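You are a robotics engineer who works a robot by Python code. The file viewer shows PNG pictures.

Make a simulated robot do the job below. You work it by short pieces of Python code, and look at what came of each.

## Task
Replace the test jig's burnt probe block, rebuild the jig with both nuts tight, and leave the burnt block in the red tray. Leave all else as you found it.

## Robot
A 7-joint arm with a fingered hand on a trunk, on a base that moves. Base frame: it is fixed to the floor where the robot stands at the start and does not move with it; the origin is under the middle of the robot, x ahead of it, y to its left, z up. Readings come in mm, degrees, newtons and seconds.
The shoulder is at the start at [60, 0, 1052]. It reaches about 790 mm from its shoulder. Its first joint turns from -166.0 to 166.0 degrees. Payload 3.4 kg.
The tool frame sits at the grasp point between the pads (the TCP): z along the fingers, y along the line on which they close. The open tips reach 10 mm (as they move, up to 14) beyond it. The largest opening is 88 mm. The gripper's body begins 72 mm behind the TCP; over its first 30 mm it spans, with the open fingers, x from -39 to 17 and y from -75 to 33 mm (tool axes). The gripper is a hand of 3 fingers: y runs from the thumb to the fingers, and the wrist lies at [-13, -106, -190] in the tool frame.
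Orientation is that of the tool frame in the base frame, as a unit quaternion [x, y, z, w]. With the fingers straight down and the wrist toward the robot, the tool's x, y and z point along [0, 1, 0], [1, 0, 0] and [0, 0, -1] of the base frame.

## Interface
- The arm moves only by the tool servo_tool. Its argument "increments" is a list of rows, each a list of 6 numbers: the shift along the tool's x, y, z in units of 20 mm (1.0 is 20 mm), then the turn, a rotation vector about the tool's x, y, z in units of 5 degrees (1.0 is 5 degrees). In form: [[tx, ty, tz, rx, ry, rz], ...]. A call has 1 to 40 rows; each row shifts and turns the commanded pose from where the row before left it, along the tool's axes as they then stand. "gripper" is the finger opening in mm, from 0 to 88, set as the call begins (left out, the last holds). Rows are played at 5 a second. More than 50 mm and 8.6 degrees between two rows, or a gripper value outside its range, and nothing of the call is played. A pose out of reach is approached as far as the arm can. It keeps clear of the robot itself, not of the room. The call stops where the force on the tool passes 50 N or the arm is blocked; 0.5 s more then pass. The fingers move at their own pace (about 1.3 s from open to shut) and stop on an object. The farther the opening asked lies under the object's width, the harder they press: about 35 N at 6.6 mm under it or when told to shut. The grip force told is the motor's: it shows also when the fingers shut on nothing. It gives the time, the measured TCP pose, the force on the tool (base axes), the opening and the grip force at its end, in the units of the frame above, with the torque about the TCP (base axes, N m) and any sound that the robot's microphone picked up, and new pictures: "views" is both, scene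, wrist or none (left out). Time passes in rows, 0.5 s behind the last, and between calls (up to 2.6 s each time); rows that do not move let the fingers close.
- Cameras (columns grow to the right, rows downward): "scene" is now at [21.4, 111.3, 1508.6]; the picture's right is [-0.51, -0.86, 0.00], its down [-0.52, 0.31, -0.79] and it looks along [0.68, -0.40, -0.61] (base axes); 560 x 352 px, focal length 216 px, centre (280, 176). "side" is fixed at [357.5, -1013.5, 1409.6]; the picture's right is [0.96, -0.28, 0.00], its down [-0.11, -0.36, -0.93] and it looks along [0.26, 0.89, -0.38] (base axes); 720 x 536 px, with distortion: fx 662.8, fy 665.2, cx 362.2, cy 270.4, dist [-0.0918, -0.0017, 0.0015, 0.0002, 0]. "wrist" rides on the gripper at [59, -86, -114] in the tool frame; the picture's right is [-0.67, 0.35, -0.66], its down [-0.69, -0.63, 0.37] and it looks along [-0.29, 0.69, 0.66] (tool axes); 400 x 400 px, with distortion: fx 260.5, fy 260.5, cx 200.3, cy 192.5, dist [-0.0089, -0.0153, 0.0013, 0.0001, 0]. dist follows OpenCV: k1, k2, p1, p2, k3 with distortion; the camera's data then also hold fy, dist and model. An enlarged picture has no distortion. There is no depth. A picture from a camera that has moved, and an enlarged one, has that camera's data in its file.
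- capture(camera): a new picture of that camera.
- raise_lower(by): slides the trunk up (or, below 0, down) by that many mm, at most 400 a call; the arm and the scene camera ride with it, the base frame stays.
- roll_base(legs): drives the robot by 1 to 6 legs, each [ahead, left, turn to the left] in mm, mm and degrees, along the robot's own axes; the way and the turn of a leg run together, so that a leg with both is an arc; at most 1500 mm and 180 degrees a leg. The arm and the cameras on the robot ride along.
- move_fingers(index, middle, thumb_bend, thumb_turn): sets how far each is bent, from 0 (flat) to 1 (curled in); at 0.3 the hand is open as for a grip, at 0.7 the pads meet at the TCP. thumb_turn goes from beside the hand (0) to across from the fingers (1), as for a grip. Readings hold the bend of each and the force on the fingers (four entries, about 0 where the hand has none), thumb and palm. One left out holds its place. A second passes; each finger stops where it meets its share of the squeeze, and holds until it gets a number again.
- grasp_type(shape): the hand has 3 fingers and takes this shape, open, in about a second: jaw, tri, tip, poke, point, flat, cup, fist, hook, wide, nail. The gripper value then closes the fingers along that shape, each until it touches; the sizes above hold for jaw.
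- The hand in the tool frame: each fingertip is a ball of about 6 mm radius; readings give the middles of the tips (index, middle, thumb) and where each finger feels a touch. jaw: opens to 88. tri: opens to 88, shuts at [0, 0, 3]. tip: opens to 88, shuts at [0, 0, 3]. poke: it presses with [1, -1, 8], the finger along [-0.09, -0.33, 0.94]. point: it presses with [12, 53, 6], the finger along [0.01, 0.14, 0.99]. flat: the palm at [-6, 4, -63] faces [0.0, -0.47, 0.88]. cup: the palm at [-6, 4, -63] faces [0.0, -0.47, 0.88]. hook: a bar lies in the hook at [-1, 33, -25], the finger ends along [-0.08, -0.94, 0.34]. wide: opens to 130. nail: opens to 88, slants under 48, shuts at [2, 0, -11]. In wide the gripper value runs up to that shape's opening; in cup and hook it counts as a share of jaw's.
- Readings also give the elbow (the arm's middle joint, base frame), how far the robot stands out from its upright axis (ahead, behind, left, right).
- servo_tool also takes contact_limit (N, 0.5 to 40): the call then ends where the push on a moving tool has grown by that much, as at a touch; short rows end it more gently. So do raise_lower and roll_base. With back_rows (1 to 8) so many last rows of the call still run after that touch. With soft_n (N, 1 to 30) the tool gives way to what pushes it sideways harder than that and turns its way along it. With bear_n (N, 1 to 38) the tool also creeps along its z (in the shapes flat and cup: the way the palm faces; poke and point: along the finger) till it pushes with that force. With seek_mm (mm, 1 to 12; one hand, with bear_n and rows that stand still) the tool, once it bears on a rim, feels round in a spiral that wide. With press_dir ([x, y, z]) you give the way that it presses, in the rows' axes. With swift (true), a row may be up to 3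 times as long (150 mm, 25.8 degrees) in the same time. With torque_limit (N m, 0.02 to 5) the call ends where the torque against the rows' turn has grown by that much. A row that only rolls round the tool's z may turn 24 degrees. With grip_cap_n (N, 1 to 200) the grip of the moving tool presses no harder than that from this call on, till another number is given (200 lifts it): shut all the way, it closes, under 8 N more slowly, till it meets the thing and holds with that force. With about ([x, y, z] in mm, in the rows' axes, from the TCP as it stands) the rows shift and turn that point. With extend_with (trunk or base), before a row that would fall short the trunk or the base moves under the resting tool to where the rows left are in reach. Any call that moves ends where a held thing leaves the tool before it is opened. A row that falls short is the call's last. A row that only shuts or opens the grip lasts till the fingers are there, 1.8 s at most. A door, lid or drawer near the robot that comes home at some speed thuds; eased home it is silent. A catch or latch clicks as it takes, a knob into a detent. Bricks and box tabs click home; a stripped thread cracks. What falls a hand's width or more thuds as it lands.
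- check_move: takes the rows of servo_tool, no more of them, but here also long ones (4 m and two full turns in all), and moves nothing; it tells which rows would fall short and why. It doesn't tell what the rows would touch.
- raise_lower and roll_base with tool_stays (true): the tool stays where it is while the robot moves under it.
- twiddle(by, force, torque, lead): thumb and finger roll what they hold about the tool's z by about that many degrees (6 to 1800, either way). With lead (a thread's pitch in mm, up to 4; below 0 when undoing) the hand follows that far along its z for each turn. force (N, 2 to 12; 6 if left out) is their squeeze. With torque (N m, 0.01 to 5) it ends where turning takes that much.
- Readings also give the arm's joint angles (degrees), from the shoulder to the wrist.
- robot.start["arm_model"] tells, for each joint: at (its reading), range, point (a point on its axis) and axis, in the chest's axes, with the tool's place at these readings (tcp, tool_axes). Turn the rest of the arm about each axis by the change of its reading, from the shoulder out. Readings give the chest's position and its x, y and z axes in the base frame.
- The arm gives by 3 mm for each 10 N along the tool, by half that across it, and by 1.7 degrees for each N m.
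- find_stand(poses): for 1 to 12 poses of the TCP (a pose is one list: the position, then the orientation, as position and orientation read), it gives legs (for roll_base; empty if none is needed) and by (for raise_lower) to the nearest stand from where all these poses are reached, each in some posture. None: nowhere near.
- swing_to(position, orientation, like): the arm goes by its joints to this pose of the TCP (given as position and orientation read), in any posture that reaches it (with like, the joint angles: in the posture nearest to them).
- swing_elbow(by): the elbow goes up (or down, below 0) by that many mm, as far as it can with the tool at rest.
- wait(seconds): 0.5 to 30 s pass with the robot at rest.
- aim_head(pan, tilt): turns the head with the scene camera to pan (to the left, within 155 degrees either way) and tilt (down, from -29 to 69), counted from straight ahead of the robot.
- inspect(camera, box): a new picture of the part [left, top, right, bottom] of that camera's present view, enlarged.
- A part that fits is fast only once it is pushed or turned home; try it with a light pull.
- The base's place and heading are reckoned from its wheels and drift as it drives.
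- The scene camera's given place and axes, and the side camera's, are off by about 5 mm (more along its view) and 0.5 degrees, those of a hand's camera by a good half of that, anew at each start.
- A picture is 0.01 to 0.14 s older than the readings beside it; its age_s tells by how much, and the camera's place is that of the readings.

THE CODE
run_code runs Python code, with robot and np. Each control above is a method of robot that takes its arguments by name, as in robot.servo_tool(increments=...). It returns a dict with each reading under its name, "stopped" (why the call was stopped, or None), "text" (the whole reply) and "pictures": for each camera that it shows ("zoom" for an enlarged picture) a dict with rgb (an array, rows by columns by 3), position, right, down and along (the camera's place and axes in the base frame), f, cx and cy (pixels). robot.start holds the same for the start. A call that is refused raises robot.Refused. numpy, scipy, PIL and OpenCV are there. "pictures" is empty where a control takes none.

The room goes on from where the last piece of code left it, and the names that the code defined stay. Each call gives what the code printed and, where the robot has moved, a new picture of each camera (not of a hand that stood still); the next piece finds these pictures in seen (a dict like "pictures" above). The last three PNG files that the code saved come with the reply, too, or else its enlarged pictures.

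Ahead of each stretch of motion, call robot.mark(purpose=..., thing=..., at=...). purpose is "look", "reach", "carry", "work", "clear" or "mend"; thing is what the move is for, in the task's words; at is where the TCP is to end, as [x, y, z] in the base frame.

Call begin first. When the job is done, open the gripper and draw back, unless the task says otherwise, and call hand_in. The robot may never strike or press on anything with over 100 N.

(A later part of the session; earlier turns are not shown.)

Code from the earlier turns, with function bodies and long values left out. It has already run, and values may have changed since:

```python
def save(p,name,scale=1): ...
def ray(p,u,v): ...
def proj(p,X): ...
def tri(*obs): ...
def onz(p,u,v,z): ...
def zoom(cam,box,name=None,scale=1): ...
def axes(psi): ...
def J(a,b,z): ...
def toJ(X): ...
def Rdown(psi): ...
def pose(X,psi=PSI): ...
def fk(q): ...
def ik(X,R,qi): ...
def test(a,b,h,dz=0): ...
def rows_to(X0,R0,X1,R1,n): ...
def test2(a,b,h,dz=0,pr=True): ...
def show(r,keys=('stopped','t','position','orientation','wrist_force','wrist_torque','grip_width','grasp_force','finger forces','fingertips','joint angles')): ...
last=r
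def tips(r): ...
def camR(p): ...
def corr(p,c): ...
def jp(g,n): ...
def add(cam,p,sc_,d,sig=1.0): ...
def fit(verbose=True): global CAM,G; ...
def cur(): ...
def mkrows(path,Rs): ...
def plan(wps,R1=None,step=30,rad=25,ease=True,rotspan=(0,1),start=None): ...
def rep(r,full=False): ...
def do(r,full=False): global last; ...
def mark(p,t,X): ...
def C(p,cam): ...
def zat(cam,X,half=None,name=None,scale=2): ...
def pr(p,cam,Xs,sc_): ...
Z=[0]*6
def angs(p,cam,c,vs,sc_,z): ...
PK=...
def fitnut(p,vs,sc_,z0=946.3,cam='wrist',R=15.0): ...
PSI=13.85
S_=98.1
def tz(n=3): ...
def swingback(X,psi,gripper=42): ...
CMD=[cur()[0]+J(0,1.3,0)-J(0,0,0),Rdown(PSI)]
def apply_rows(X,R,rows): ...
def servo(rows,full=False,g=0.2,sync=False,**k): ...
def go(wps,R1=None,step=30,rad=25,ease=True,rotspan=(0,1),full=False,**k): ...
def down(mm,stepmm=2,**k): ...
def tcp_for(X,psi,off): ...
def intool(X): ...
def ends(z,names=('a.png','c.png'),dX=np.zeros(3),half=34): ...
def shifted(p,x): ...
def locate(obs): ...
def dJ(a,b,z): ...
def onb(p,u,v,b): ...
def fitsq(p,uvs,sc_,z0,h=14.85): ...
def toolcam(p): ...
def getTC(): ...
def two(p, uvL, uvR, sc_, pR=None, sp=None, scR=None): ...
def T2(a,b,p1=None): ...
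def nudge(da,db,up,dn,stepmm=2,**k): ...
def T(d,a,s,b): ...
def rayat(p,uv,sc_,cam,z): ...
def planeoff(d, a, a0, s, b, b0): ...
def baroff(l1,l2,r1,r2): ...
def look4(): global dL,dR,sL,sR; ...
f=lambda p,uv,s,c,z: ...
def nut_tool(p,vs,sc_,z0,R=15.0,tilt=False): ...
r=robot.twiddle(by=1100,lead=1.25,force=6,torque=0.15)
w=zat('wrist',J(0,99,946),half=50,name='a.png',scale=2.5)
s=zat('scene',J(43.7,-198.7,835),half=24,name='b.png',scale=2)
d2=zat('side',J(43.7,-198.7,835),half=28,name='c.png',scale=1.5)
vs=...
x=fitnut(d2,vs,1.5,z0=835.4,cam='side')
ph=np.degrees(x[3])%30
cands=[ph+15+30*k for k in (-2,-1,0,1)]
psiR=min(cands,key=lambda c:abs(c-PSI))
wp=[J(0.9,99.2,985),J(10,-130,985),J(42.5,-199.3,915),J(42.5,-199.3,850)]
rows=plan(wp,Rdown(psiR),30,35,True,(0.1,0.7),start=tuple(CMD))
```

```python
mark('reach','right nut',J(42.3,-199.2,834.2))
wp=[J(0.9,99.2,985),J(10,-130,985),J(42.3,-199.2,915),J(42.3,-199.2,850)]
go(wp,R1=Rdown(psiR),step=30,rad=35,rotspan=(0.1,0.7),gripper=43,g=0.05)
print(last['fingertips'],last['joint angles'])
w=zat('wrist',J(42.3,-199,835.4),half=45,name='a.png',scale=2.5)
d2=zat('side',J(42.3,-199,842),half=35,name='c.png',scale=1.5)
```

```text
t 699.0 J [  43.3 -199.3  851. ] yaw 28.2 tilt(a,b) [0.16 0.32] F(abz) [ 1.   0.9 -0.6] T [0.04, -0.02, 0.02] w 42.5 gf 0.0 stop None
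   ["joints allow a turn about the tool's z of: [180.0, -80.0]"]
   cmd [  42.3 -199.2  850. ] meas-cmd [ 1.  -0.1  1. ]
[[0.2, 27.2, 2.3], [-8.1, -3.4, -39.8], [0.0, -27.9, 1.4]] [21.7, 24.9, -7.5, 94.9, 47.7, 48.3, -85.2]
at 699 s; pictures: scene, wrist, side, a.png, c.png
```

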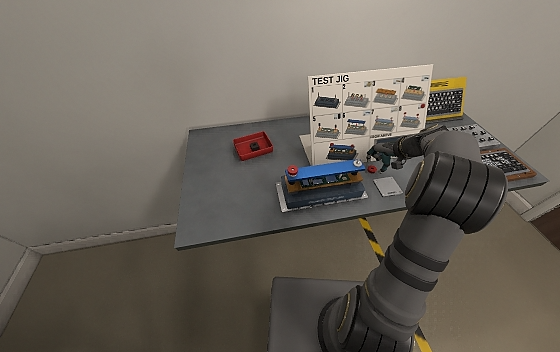

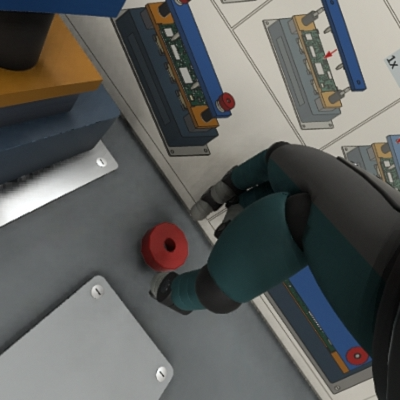

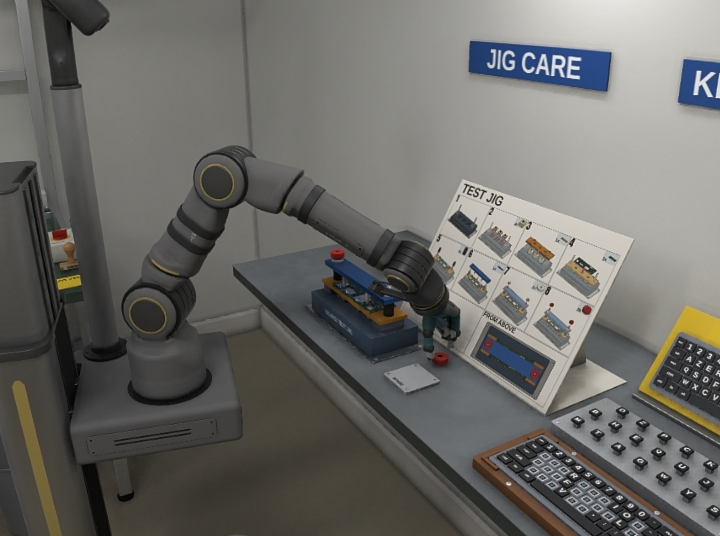

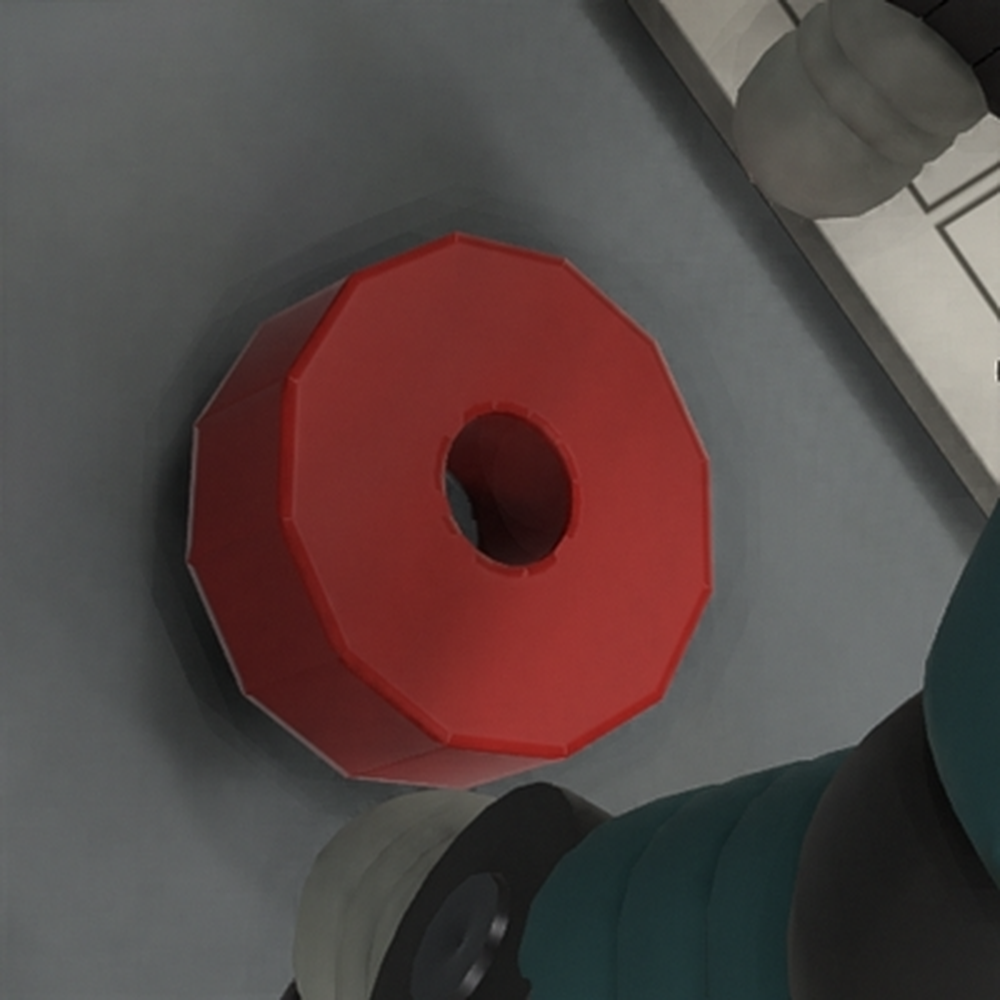

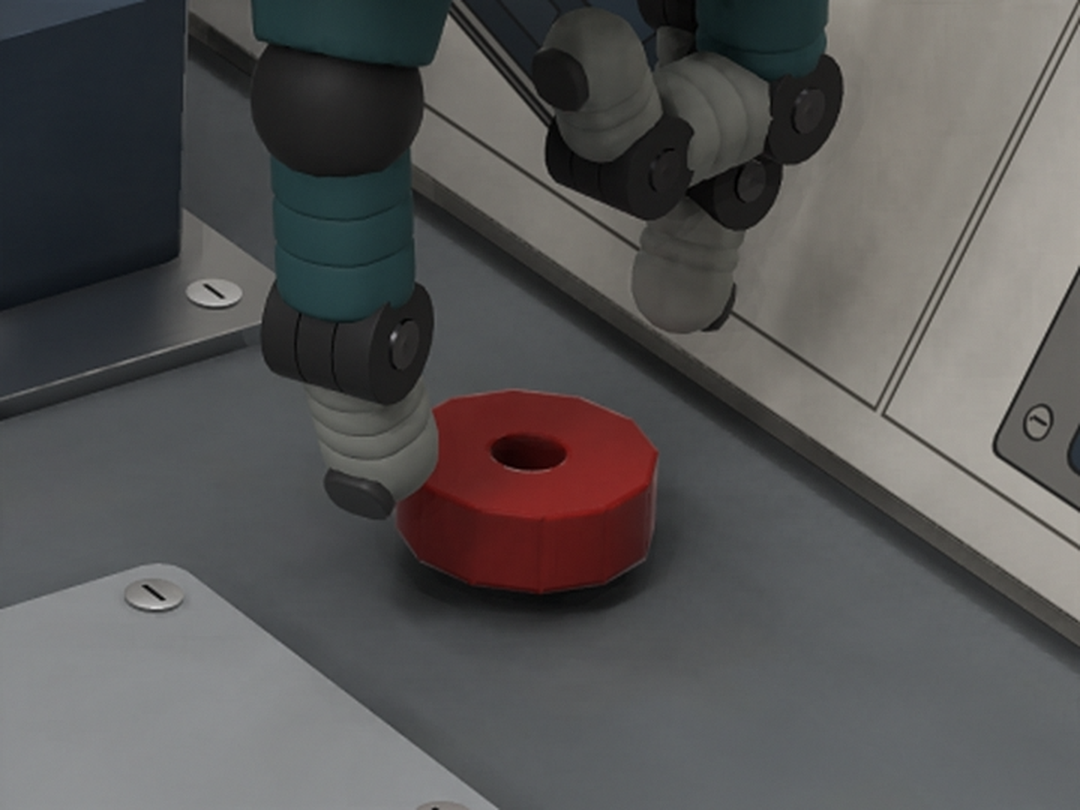

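```python
vs=[(457,233),(565,258),(658,341),(710,460),(712,588),(665,699),(564,758),(446,746),(344,657),(284,519),(289,378),(350,276)]
x=nut_tool(w,vs,2.5,15.2)
dx=(x[0]+0.0);dy=x[1]
q=toolcam(w);o,dd=ray(q,509/2.5,488/2.5);h=o+dd*(15.2-o[2])/dd[2];print(h)
X=CMD[0]+CMD[1].apply([h[0],h[1]-0.8,0]);X[2]=CMD[0][2]-16.6
print(toJ(X));assert np.linalg.norm((X-CMD[0])[:2])<5
mark('reach','right nut',X)
go([X],R1=Rdown(psiR),step=8,g=0)
servo([Z]*4,gripper=0,grip_cap_n=8)
print(last['grip_width'],last['finger forces'],last['fingertips'],last['wrist_force'])
w=zat('wrist',J(42.3,-199,835.4),half=45,name='a.png',scale=2.5)
d2=zat('side',J(42.3,-199,842),half=35,name='c.png',scale=1.5)
```

```text
tool: free [ 1.8  2.5 15.1] phase 14.1 tilt [] rms 0.62 | at z0 [1.8 2.6] r 15.02
[ 1.8508275   2.58839408 15.2       ]
[  43.6 -197.   833.4]
t 700.4 J [  43.9 -197.5  834.6] yaw 28.2 tilt(a,b) [0.16 0.32] F(abz) [ 0.5 -0.   0.3] T [-0.02, 0.03, -0.01] w 42.5 gf 0.0 stop None
   ["joints allow a turn about the tool's z of: [180.0, -80.0]"]
   cmd [  43.6 -197.   833.4] meas-cmd [ 0.3 -0.5  1.2]
t 702.5 J [  43.8 -197.   834.7] yaw 28.2 tilt(a,b) [0.16 0.32] F(abz) [-0.2 -0.1 -0.1] T [-0.04, 0.01, 0.0] w 22.8 gf 6.0 stop None
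   ['mean force: [0.07, 0.02, 0.09]', 'touch: [[-0.8, 13.0, 4.4], -, [-1.9, -16.3, 2.2]]', "joints allow a turn about the tool's z of: [180.0, -80.0]"]
   cmd [  43.6 -197.   833.4] meas-cmd [0.2 0.  1.3]
22.8 [5.0, 0.0, 0.1, 0.0, 4.9, 0.0] [[0.1, 15.9, 4.4], [-9.0, -2.8, -46.9], [0.0, -19.5, 2.4]] [-0.2, -0.2, -0.1]
at 702 s; pictures: scene, wrist, side, a.png, c.png
```

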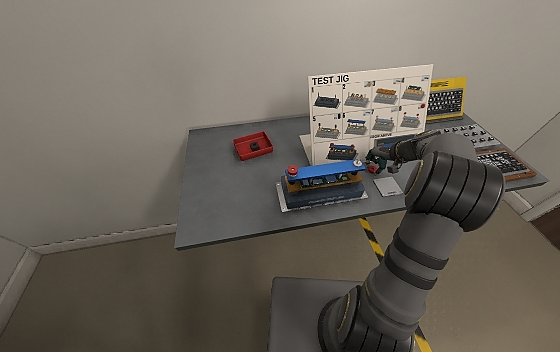

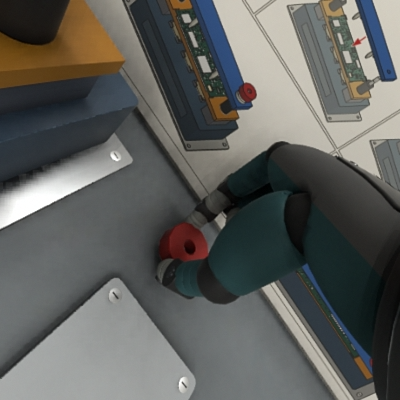

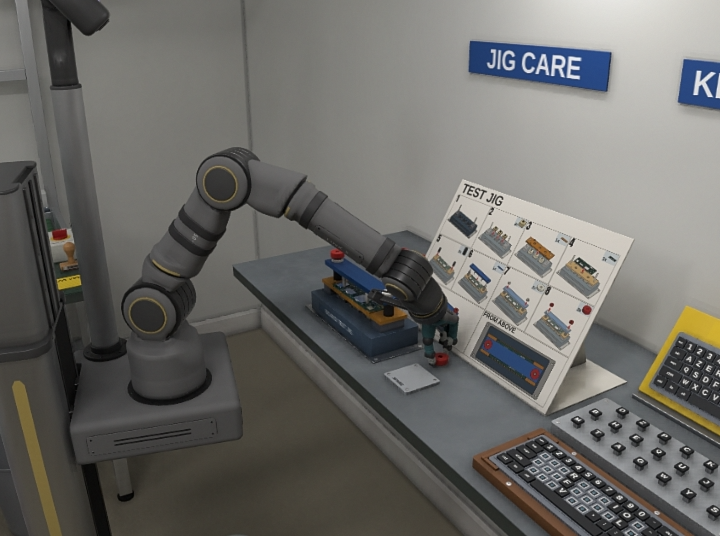

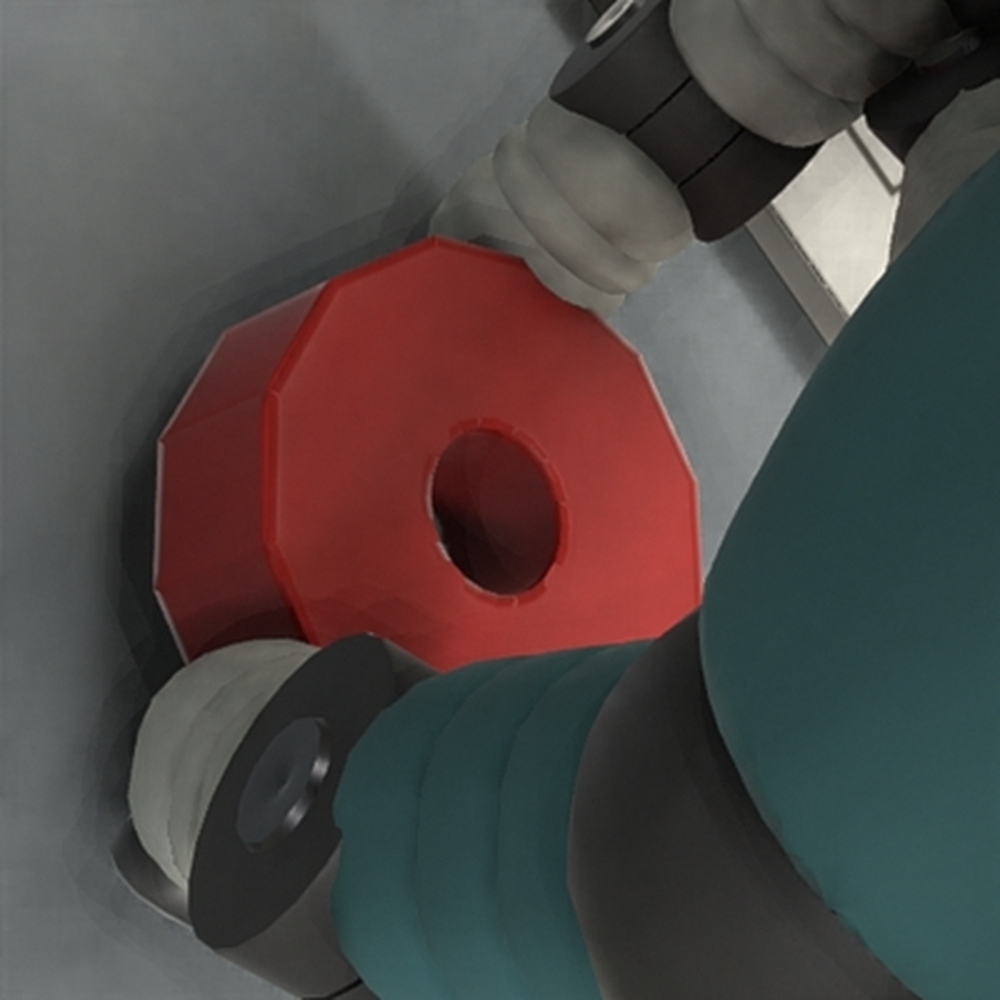

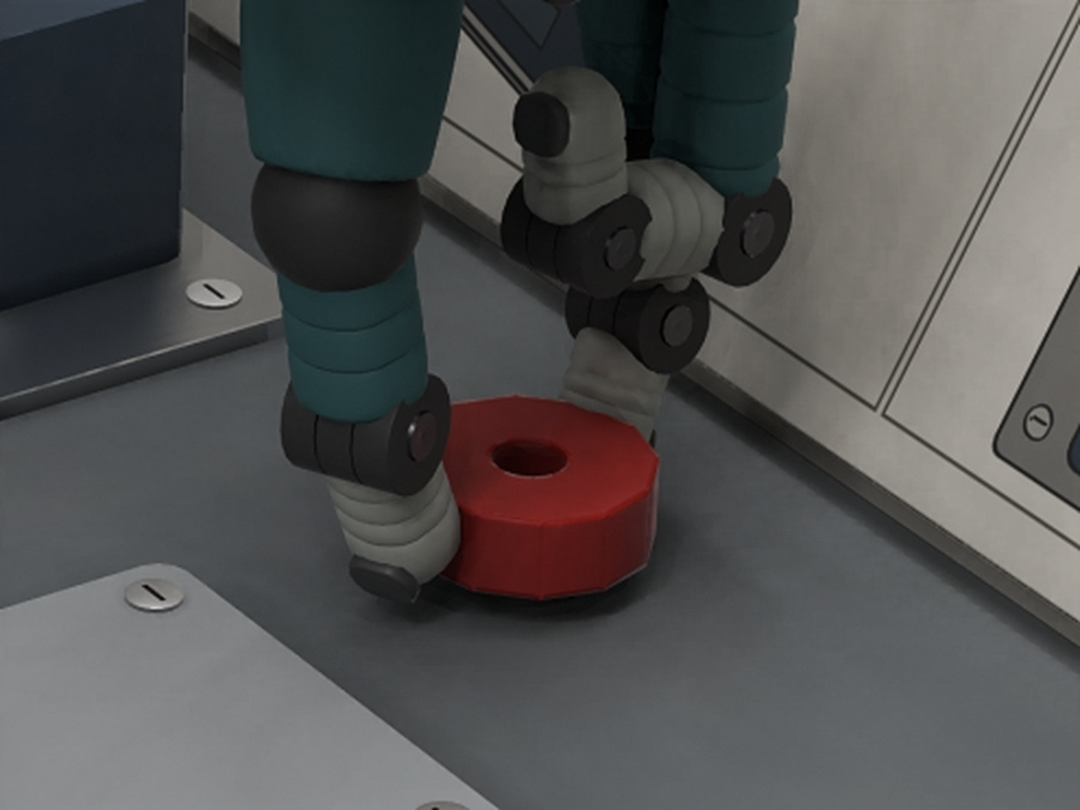

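```python
vs=[(435,236),(329,281),(266,393),(267,542),(641,355),(697,482)]
x=nut_tool(w,vs,2.5,-1.0);nut_tool(w,vs,2.5,-1.0,tilt=True)
X=J(-0.2-x[1],-97.3-x[0],961)
print(toJ(X));assert abs(x[0])<4 and abs(x[1])<4
mark('carry','right nut',X)
go([J(43,-197,905),J(25,-150,978),X+[0,0,17],X],R1=Rdown(PSI),step=24,rad=25,g=0.05,rotspan=(0.3,0.9))
print(last['grip_width'],last['finger forces'],last['fingertips'],last['wrist_force'])
w=zat('wrist',J(0,-97.5,955),half=50,name='a.png',scale=2.5)
dR=zat('side',J(0,-S_,945),half=28,name='b.png',scale=1.5);sR=zat('scene',J(0,-S_,945),half=24,name='c.png',scale=2)
```

```text
tool: free [-2.8 -0.4 -1.3] phase 14.7 tilt [] rms 0.68 | at z0 [-2.9 -0.1] r 15.03
tool: free [-3.2  0.2 -0.6] phase 14.9 tilt [ 0. -1.] rms 0.54 | at z0 [-2.9 -0.1] r 15.03
[  0.2 -94.5 961. ]
t 706.1 J [  0.7 -93.6 962.2] yaw 14.0 tilt(a,b) [-0.12  0.34] F(abz) [ 0.7 -0.9 -0.2] T [0.01, 0.03, -0.02] w 22.6 gf 8.0 stop None
   ['touch: [[-2.2, 11.6, 3.1], -, [-0.8, -15.8, 1.5]]', "joints allow a turn about the tool's z of: [150.0, -110.0]"]
   cmd [  0.2 -94.5 961.1] meas-cmd [0.5 0.9 1.1]
22.6 [6.6, 0.0, 0.0, 0.0, 6.5, 0.1] [[0.3, 14.5, 3.4], [-8.3, -2.5, -50.3], [0.0, -19.5, 2.4]] [0.9, -0.7, -0.2]
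at 706 s; pictures: scene, wrist, side, a.png, b.png, c.png
```

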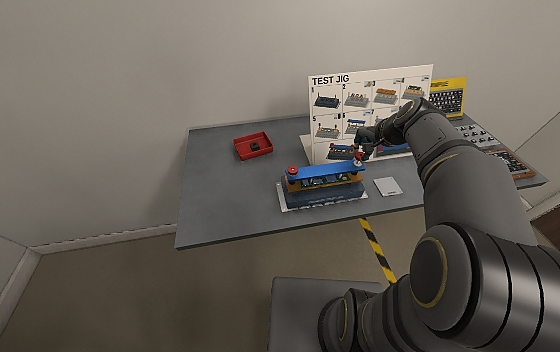

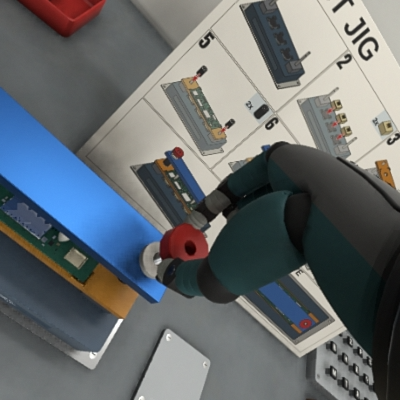

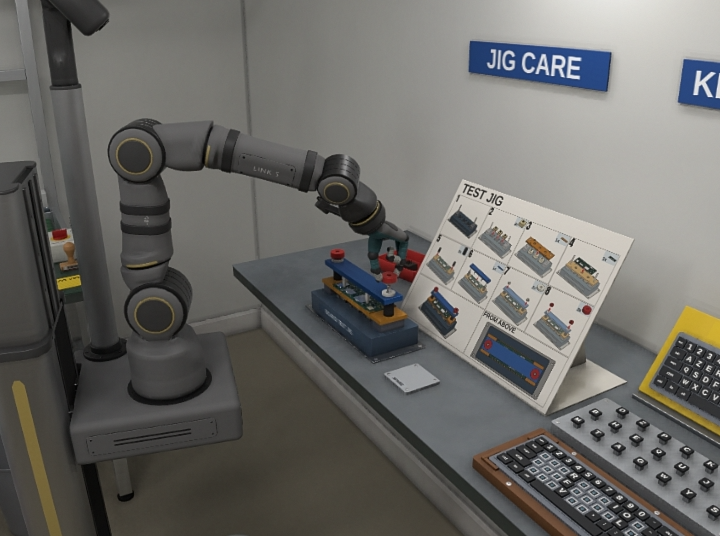

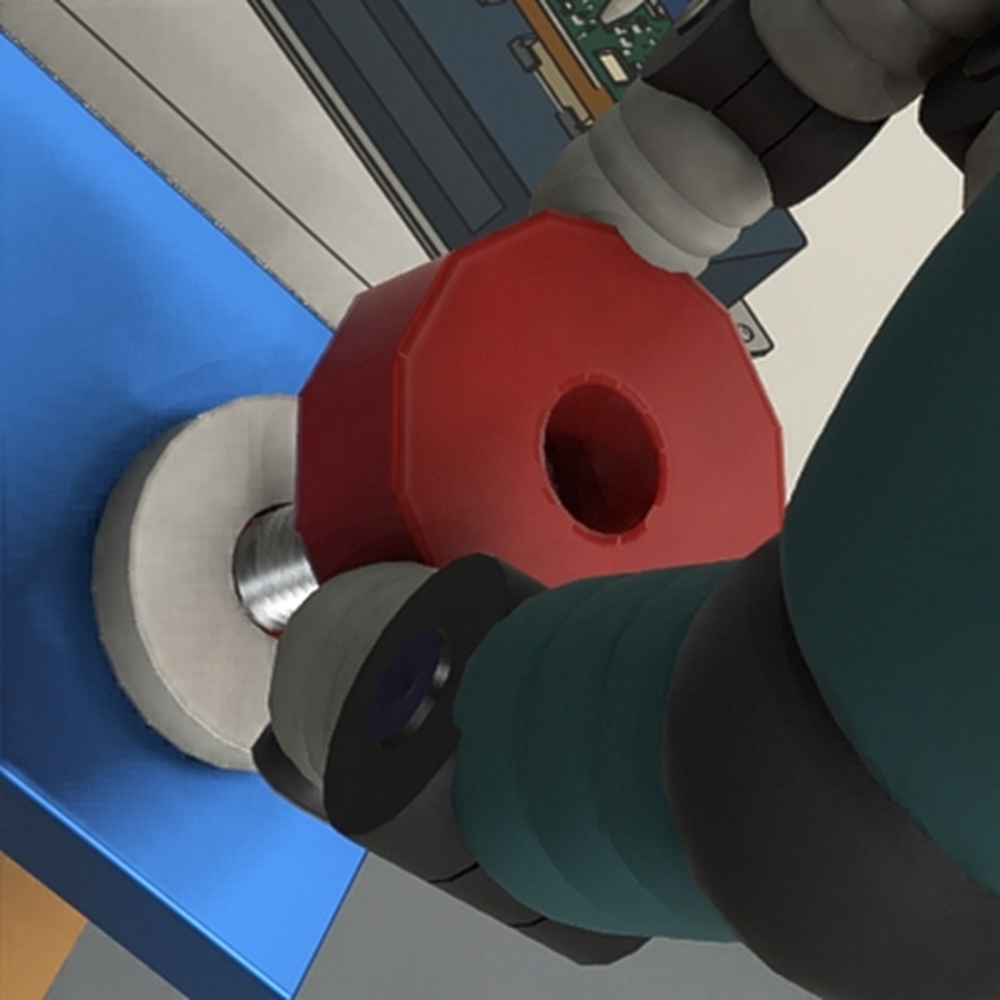

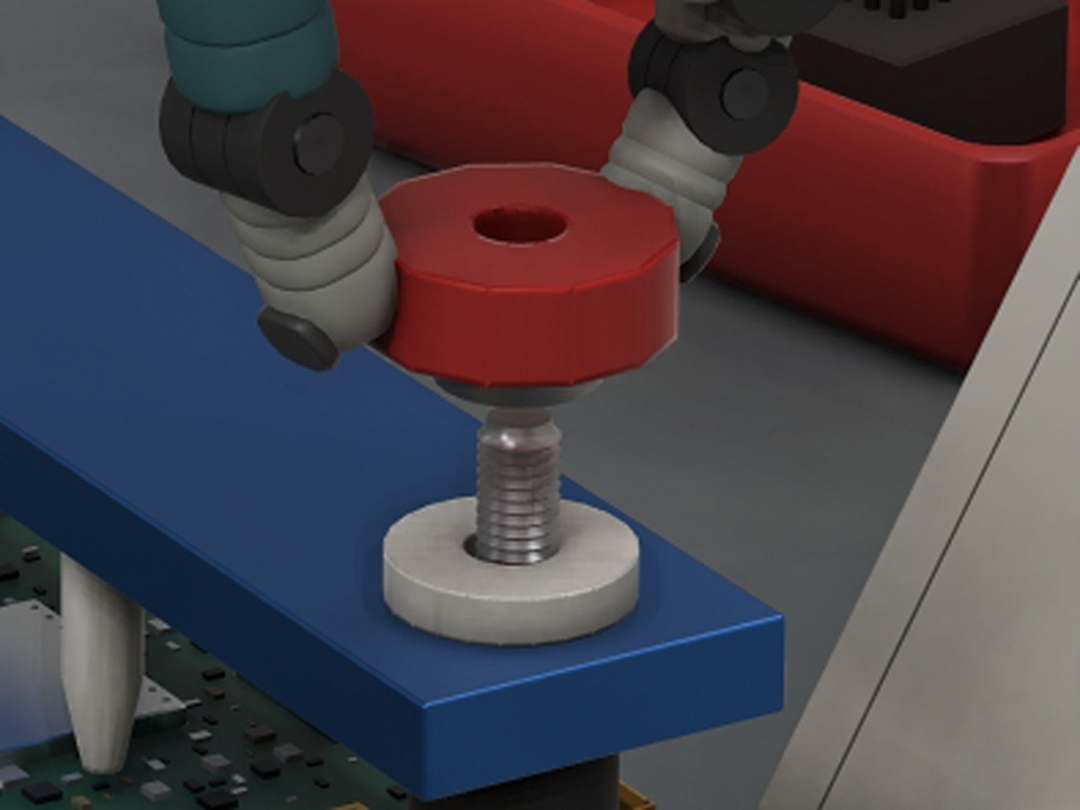

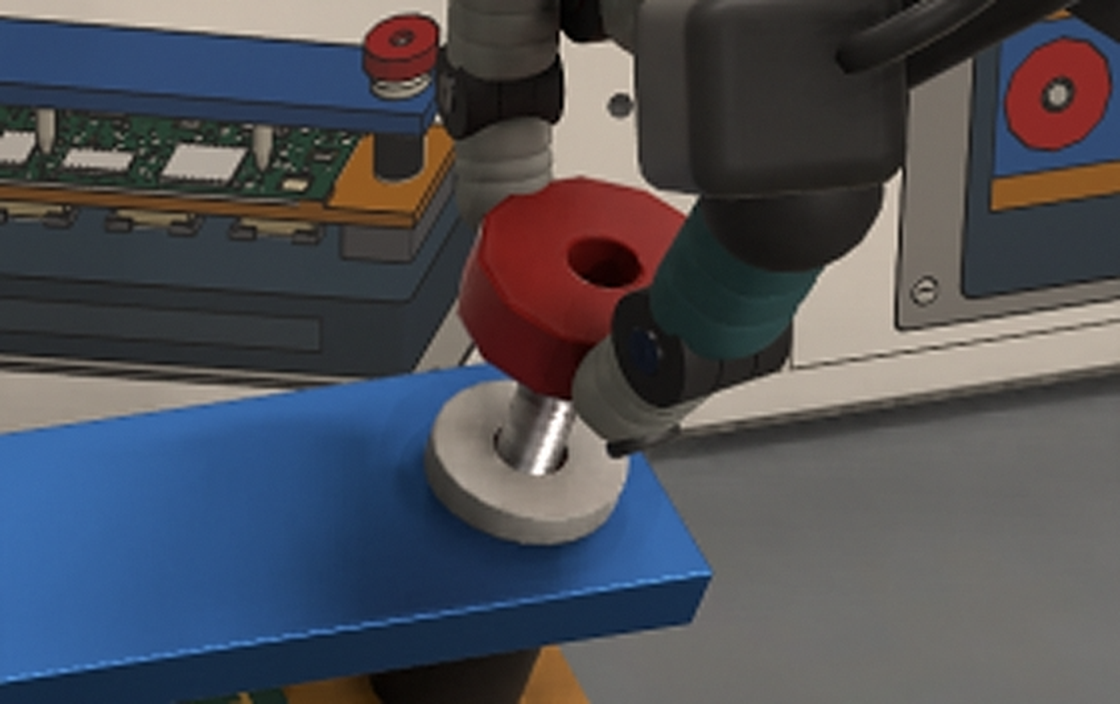

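```python
o=planeoff(dR,(520,224),(518.3,500),sR,(605,262),(541,425));print(o)
vs=[(548,209),(447,254),(396,353),(396,496),(732,317),(783,430)]
x=nut_tool(w,vs,2.5,-1.0,tilt=True)
off=o[2];assert np.linalg.norm(off)<2.5
mark('carry','right nut',CMD[0]+dJ(-off[0],-off[1],-12))
nudge(-off[0]-0.2,-off[1],0,15,stepmm=2,contact_limit=2.5)
print(last['grip_width'],last['finger forces'],last['fingertips'],last['wrist_force'])
w=zat('wrist',J(0,-97.5,950),half=50,name='a.png',scale=2.5)
dR=zat('side',J(0,-S_,945),half=28,name='b.png',scale=1.5);sR=zat('scene',J(0,-S_,945),half=24,name='c.png',scale=2)
```

```text
(array([ -2.85, -97.36]), array([ -2.69, -97.56]), array([-0.15,  0.2 ]))
tool: free [-2.9 -1.5 -2.5] phase 14.1 tilt [ 0.  -0.1] rms 0.9 | at z0 [-3.5 -0.3] r 15.13
t 708.7 J [ -0.  -94.7 949. ] yaw 14.0 tilt(a,b) [-0.12  0.34] F(abz) [-0.4  2.2 -0.6] T [0.01, 0.0, 0.0] w 23.3 gf 7.7 stop stopped in row 10: the force on the tool changed by as much as was asked; the commanded pose now lies on the row's line, as far along as the tool got
   ['touch: [[-0.6, 12.6, 2.7], -, [-0.9, -15.1, 1.3]]', "joints allow a turn about the tool's z of: [160.0, -120.0]", "stopped in row 10: the force on the tool changed by as much as was asked; the commanded pose now lies on the row's line, as far along as the tool got"]
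   cmd [  0.2 -94.6 949. ] meas-cmd [-0.2 -0.1  0. ]
23.3 [7.9, 0.0, 0.0, 0.0, 6.7, 0.1] [[0.9, 16.4, 2.6], [-8.3, -2.5, -50.3], [0.1, -19.2, 1.9]] [-0.9, 2.0, -0.6]
at 709 s; pictures: scene, wrist, side, a.png, b.png, c.png
```

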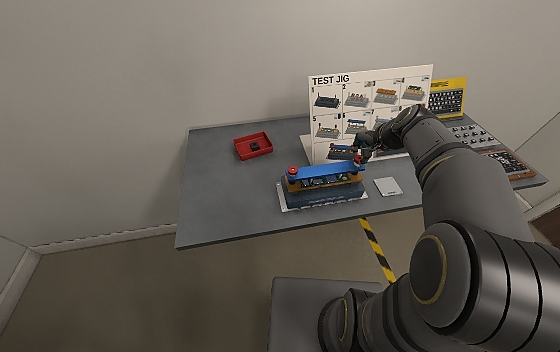

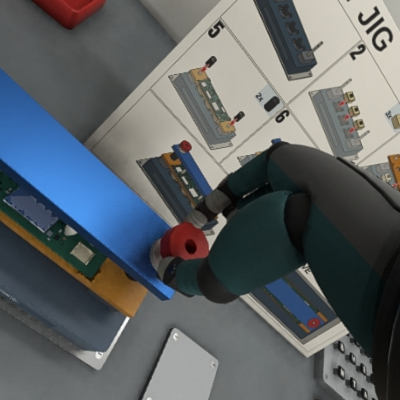

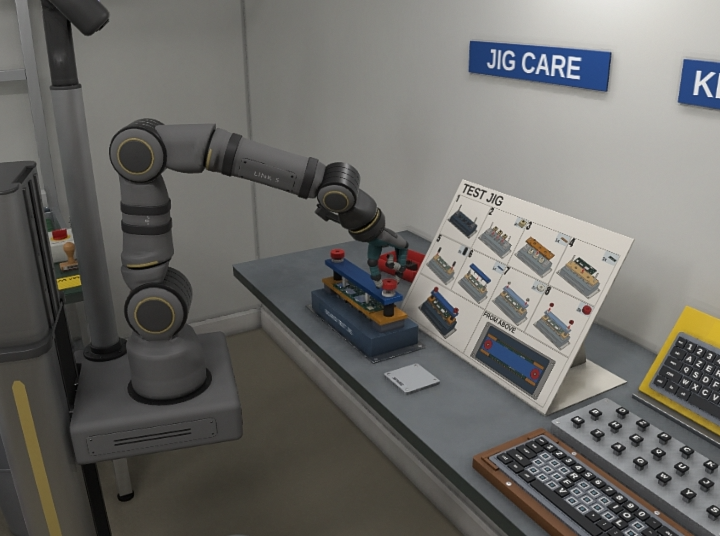

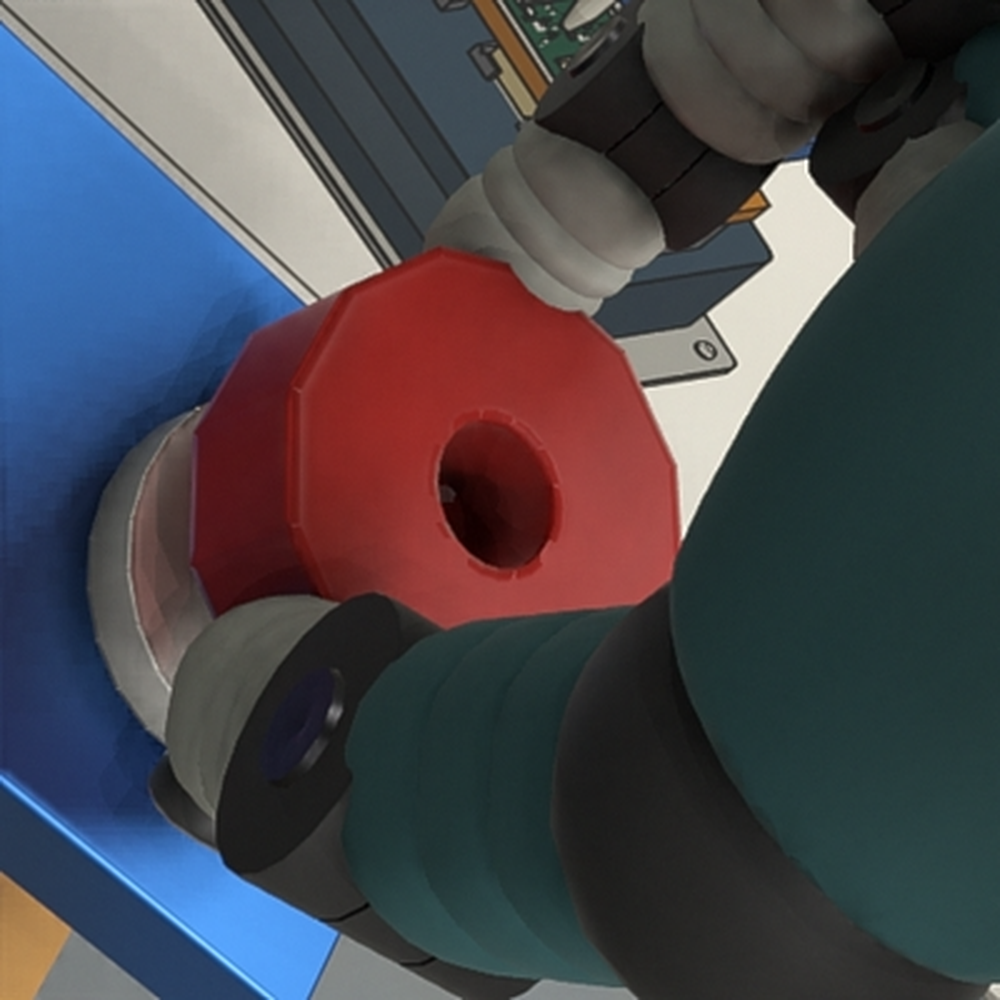

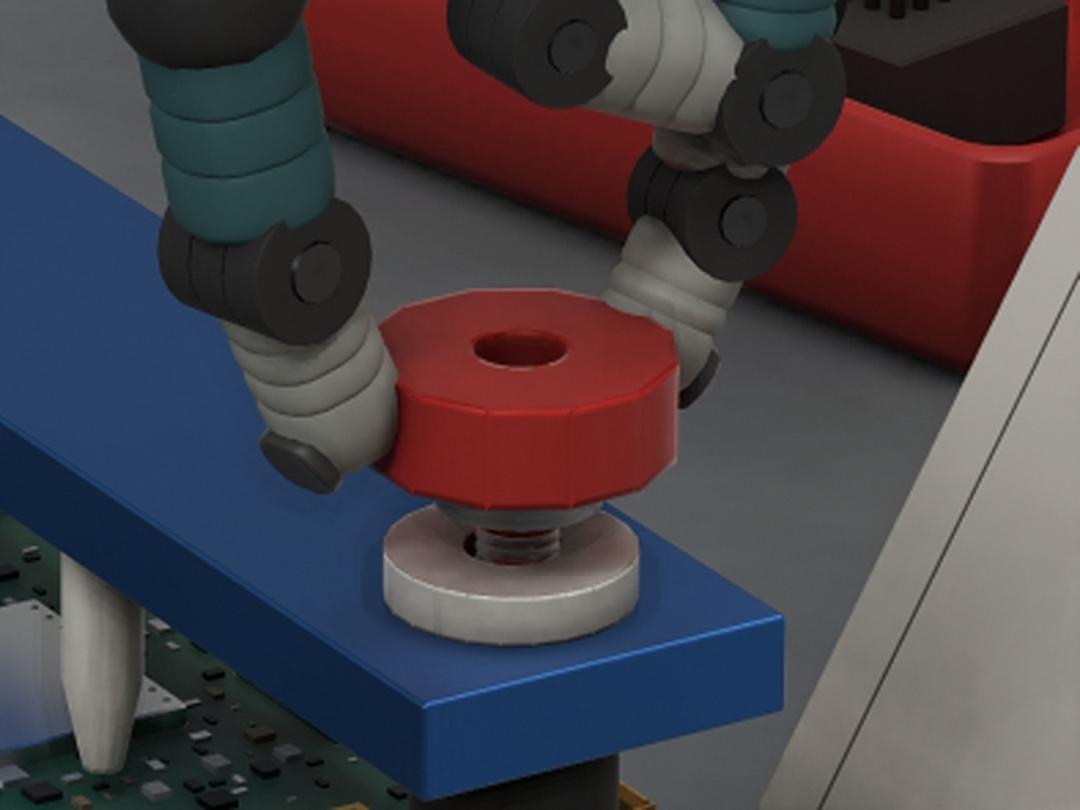

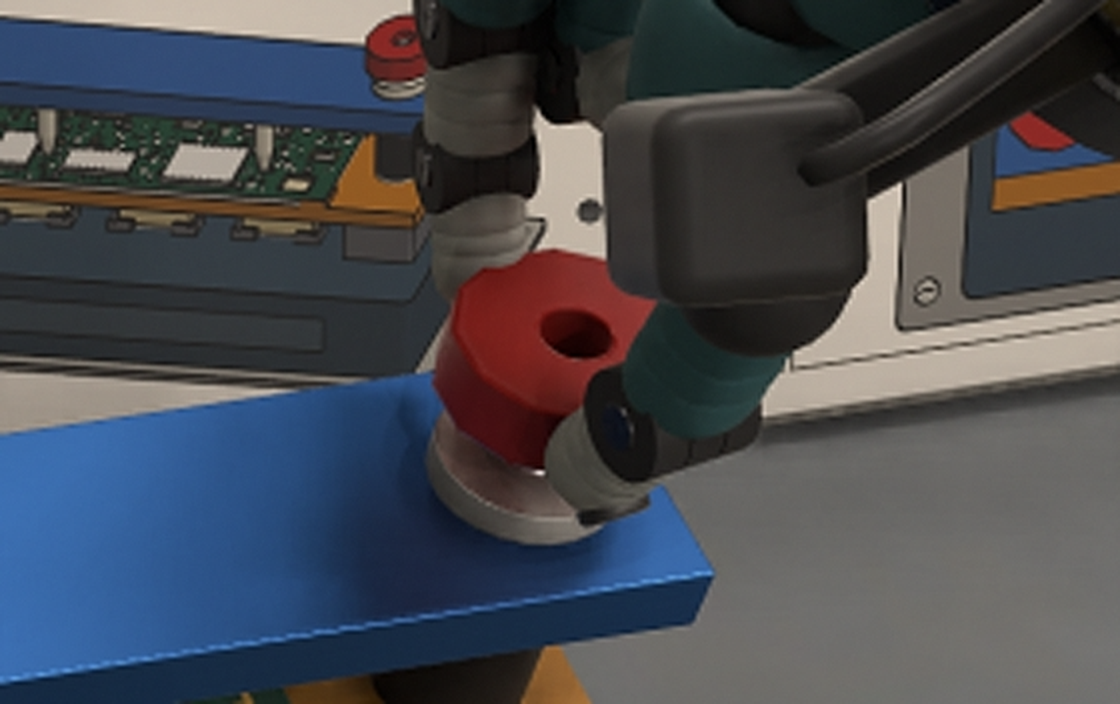

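```python
mark('work','right nut',J(0,-97.6,944.6))
v=CMD[1].inv().apply(dJ(-0.3,-3.0,0.2))/20
servo([Z,Z,[float(v[0]),float(v[1]),float(v[2]),0,0,0]],gripper=36,g=0)
r=robot.twiddle(by=1500,lead=1.25,force=6,torque=0.15)
do(r);print([l for l in r['text'].split('\n') if not l.startswith(('chest','head','stands','robot x','trunk','elbow'))])
CMD[0]=cur()[0];CMD[1]=cur()[1]
w=zat('wrist',J(0,-97.5,946),half=50,name='a.png',scale=2.5)
dR=zat('side',J(0,-S_,945),half=28,name='b.png',scale=1.5)
```

```text
t 710.6 J [ -0.6 -97.2 950.1] yaw 14.0 tilt(a,b) [-0.12  0.34] F(abz) [-1.2  0.2  0.2] T [-0.02, 0.0, 0.01] w 36.0 gf 0.0 stop None
   ["joints allow a turn about the tool's z of: [160.0, -120.0]"]
   cmd [ -0.1 -97.7 949.2] meas-cmd [-0.5  0.5  0.9]
t 772.2 J [ -1.6 -97.3 945.8] yaw 14.0 tilt(a,b) [-0.12  0.34] F(abz) [-0.4  0.6  0.8] T [-0.01, 0.02, -0.01] w 34.4 gf 0.0 stop None
   ['mean force: [0.01, 0.32, 0.1]', 'fingers rolled: 1101.0', 'strokes: 30']
['t: 772.2', 'position: [710.8, 22.1, 945.8]', 'orientation: [0.616, 0.788, 0.001, -0.003]', 'wrist_force: [-0.5, 0.5, 0.8]', 'mean force: [0.01, 0.32, 0.1]', 'wrist_torque: [-0.01, 0.02, -0.01]', 'grip_width: 34.4', 'grasp_force: 0.0', 'shape: tip', 'bend: [0.54, 0.95, 0.53, 1.0]', 'finger forces: [0.0, 0.0, 0.1, 0.0, 0.0, 0.1]', 'fingertips: [[-0.5, 23.3, 3.3], [-7.6, -1.8, -42.3], [0.9, -24.1, 1.7]]', 'joint angles: [9.0, -5.8, -6.6, 114.8, 26.4, 41.2, -45.1]', 'fingers rolled: 1101.0', 'strokes: 30']
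at 772 s; pictures: scene, wrist, side, a.png, b.png
```

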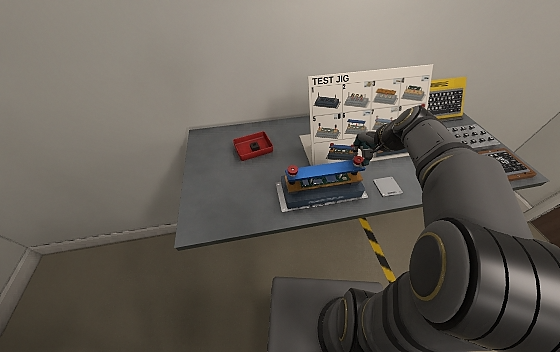

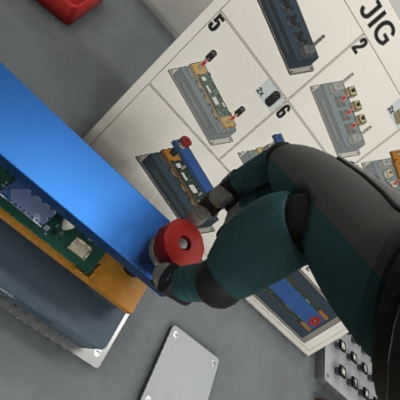

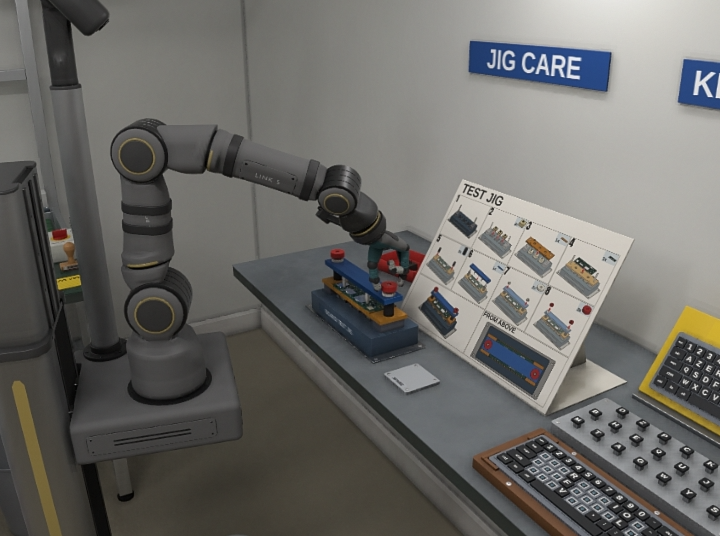

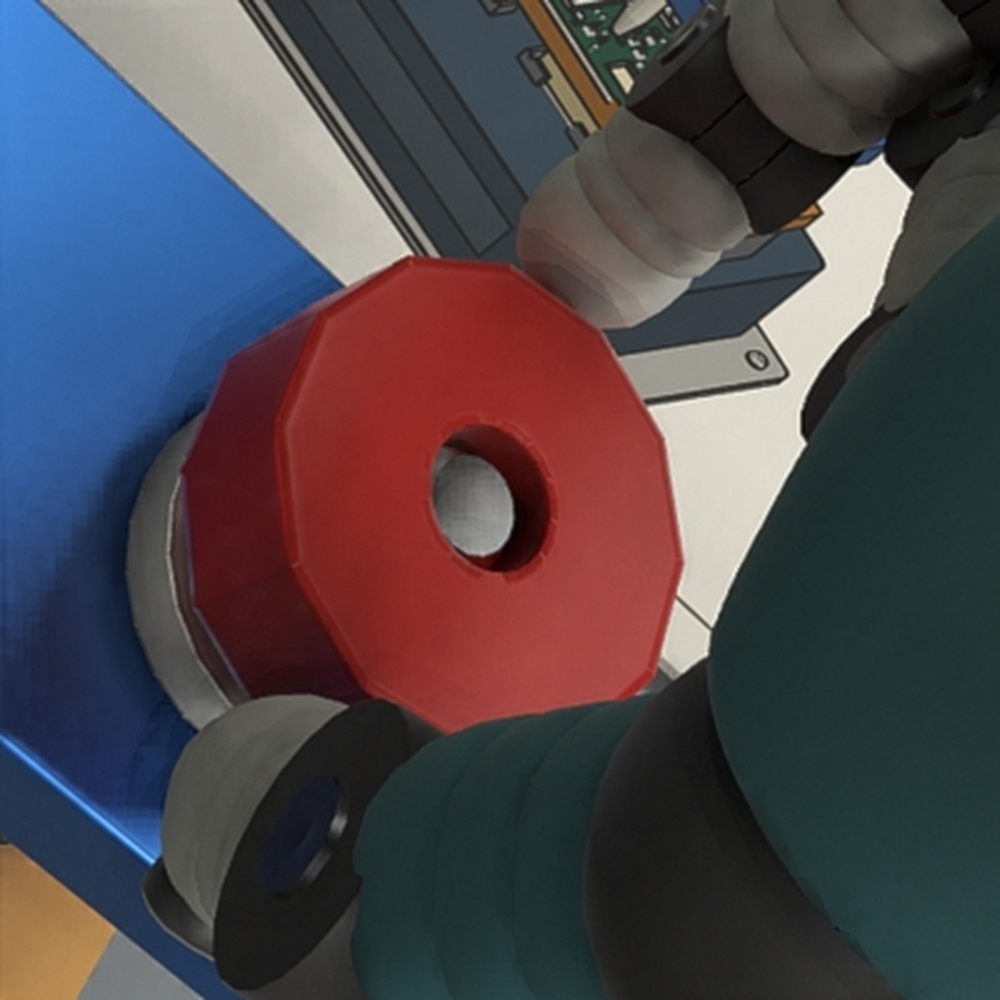

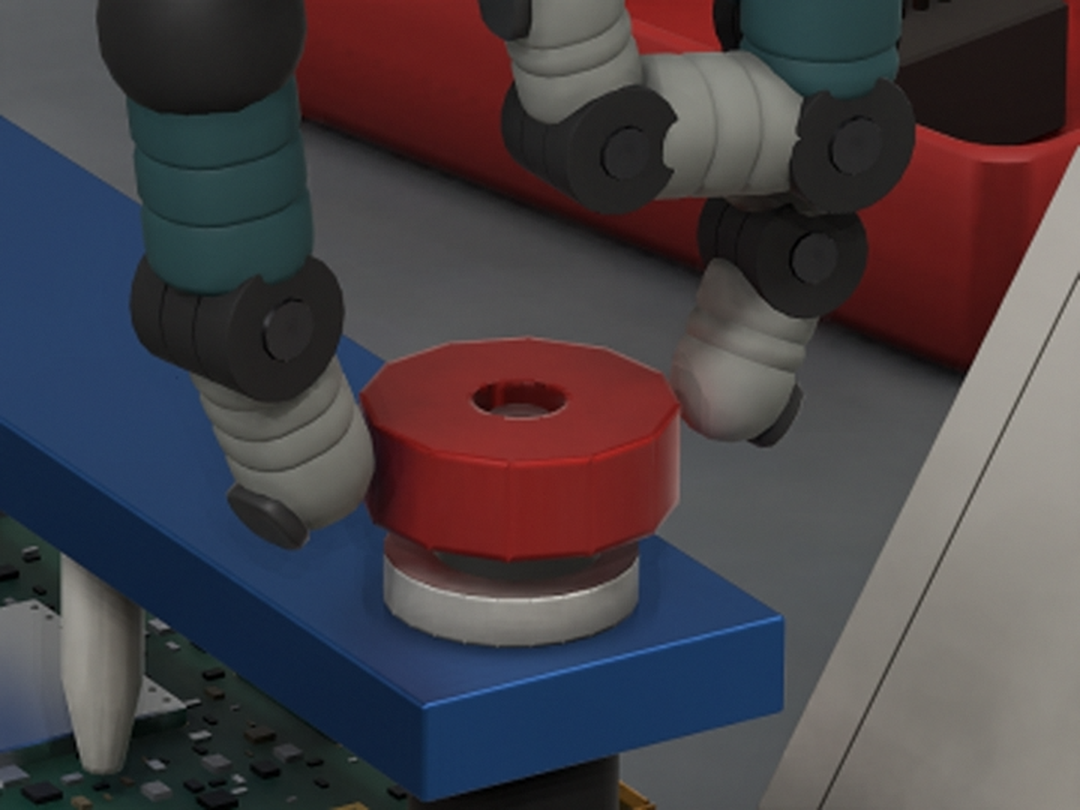

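```python
r=robot.twiddle(by=300,lead=1.25,force=6,torque=0.15)
do(r);print([l for l in r['text'].split('\n') if not l.startswith(('chest','head','stands','robot x','trunk','elbow'))])
CMD[0]=cur()[0];CMD[1]=cur()[1]
w=zat('wrist',J(0,-97.5,946),half=50,name='a.png',scale=2.5)
dR=zat('side',J(0,-S_,945),half=28,name='b.png',scale=1.5)
```

```text
t 797.2 J [ -1.5 -97.3 946.5] yaw 15.8 tilt(a,b) [0.02 0.16] F(abz) [ 0.3 -0.2  0.7] T [0.03, -0.02, -0.01] w 33.2 gf 0.1 stop the twist at the wrist rose to the torque asked for
   ['mean force: [0.08, 0.44, 0.14]', 'fingers rolled: 102.0', 'strokes: 4', 'stopped: the twist at the wrist rose to the torque asked for']
['t: 797.2', 'position: [710.9, 22.1, 946.5]', 'orientation: [0.603, 0.797, 0.001, -0.001]', 'wrist_force: [0.3, -0.1, 0.7]', 'mean force: [0.08, 0.44, 0.14]', 'wrist_torque: [0.03, -0.02, -0.01]', 'grip_width: 33.2', 'grasp_force: 0.1', 'shape: tip', 'bend: [0.55, 0.93, 0.54, 1.0]', 'finger forces: [0.1, 0.0, 0.1, 0.0, 0.0, 0.1]', 'fingertips: [[0.0, 21.3, 2.2], [-7.3, -3.4, -39.7], [-1.3, -23.6, 1.7]]', 'joint angles: [6.6, -5.4, -9.2, 114.5, 27.2, 41.9, -47.7]', 'fingers rolled: 102.0', 'strokes: 4', 'stopped: the twist at the wrist rose to the torque asked for']
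at 797 s; pictures: scene, wrist, side, a.png, b.png
```

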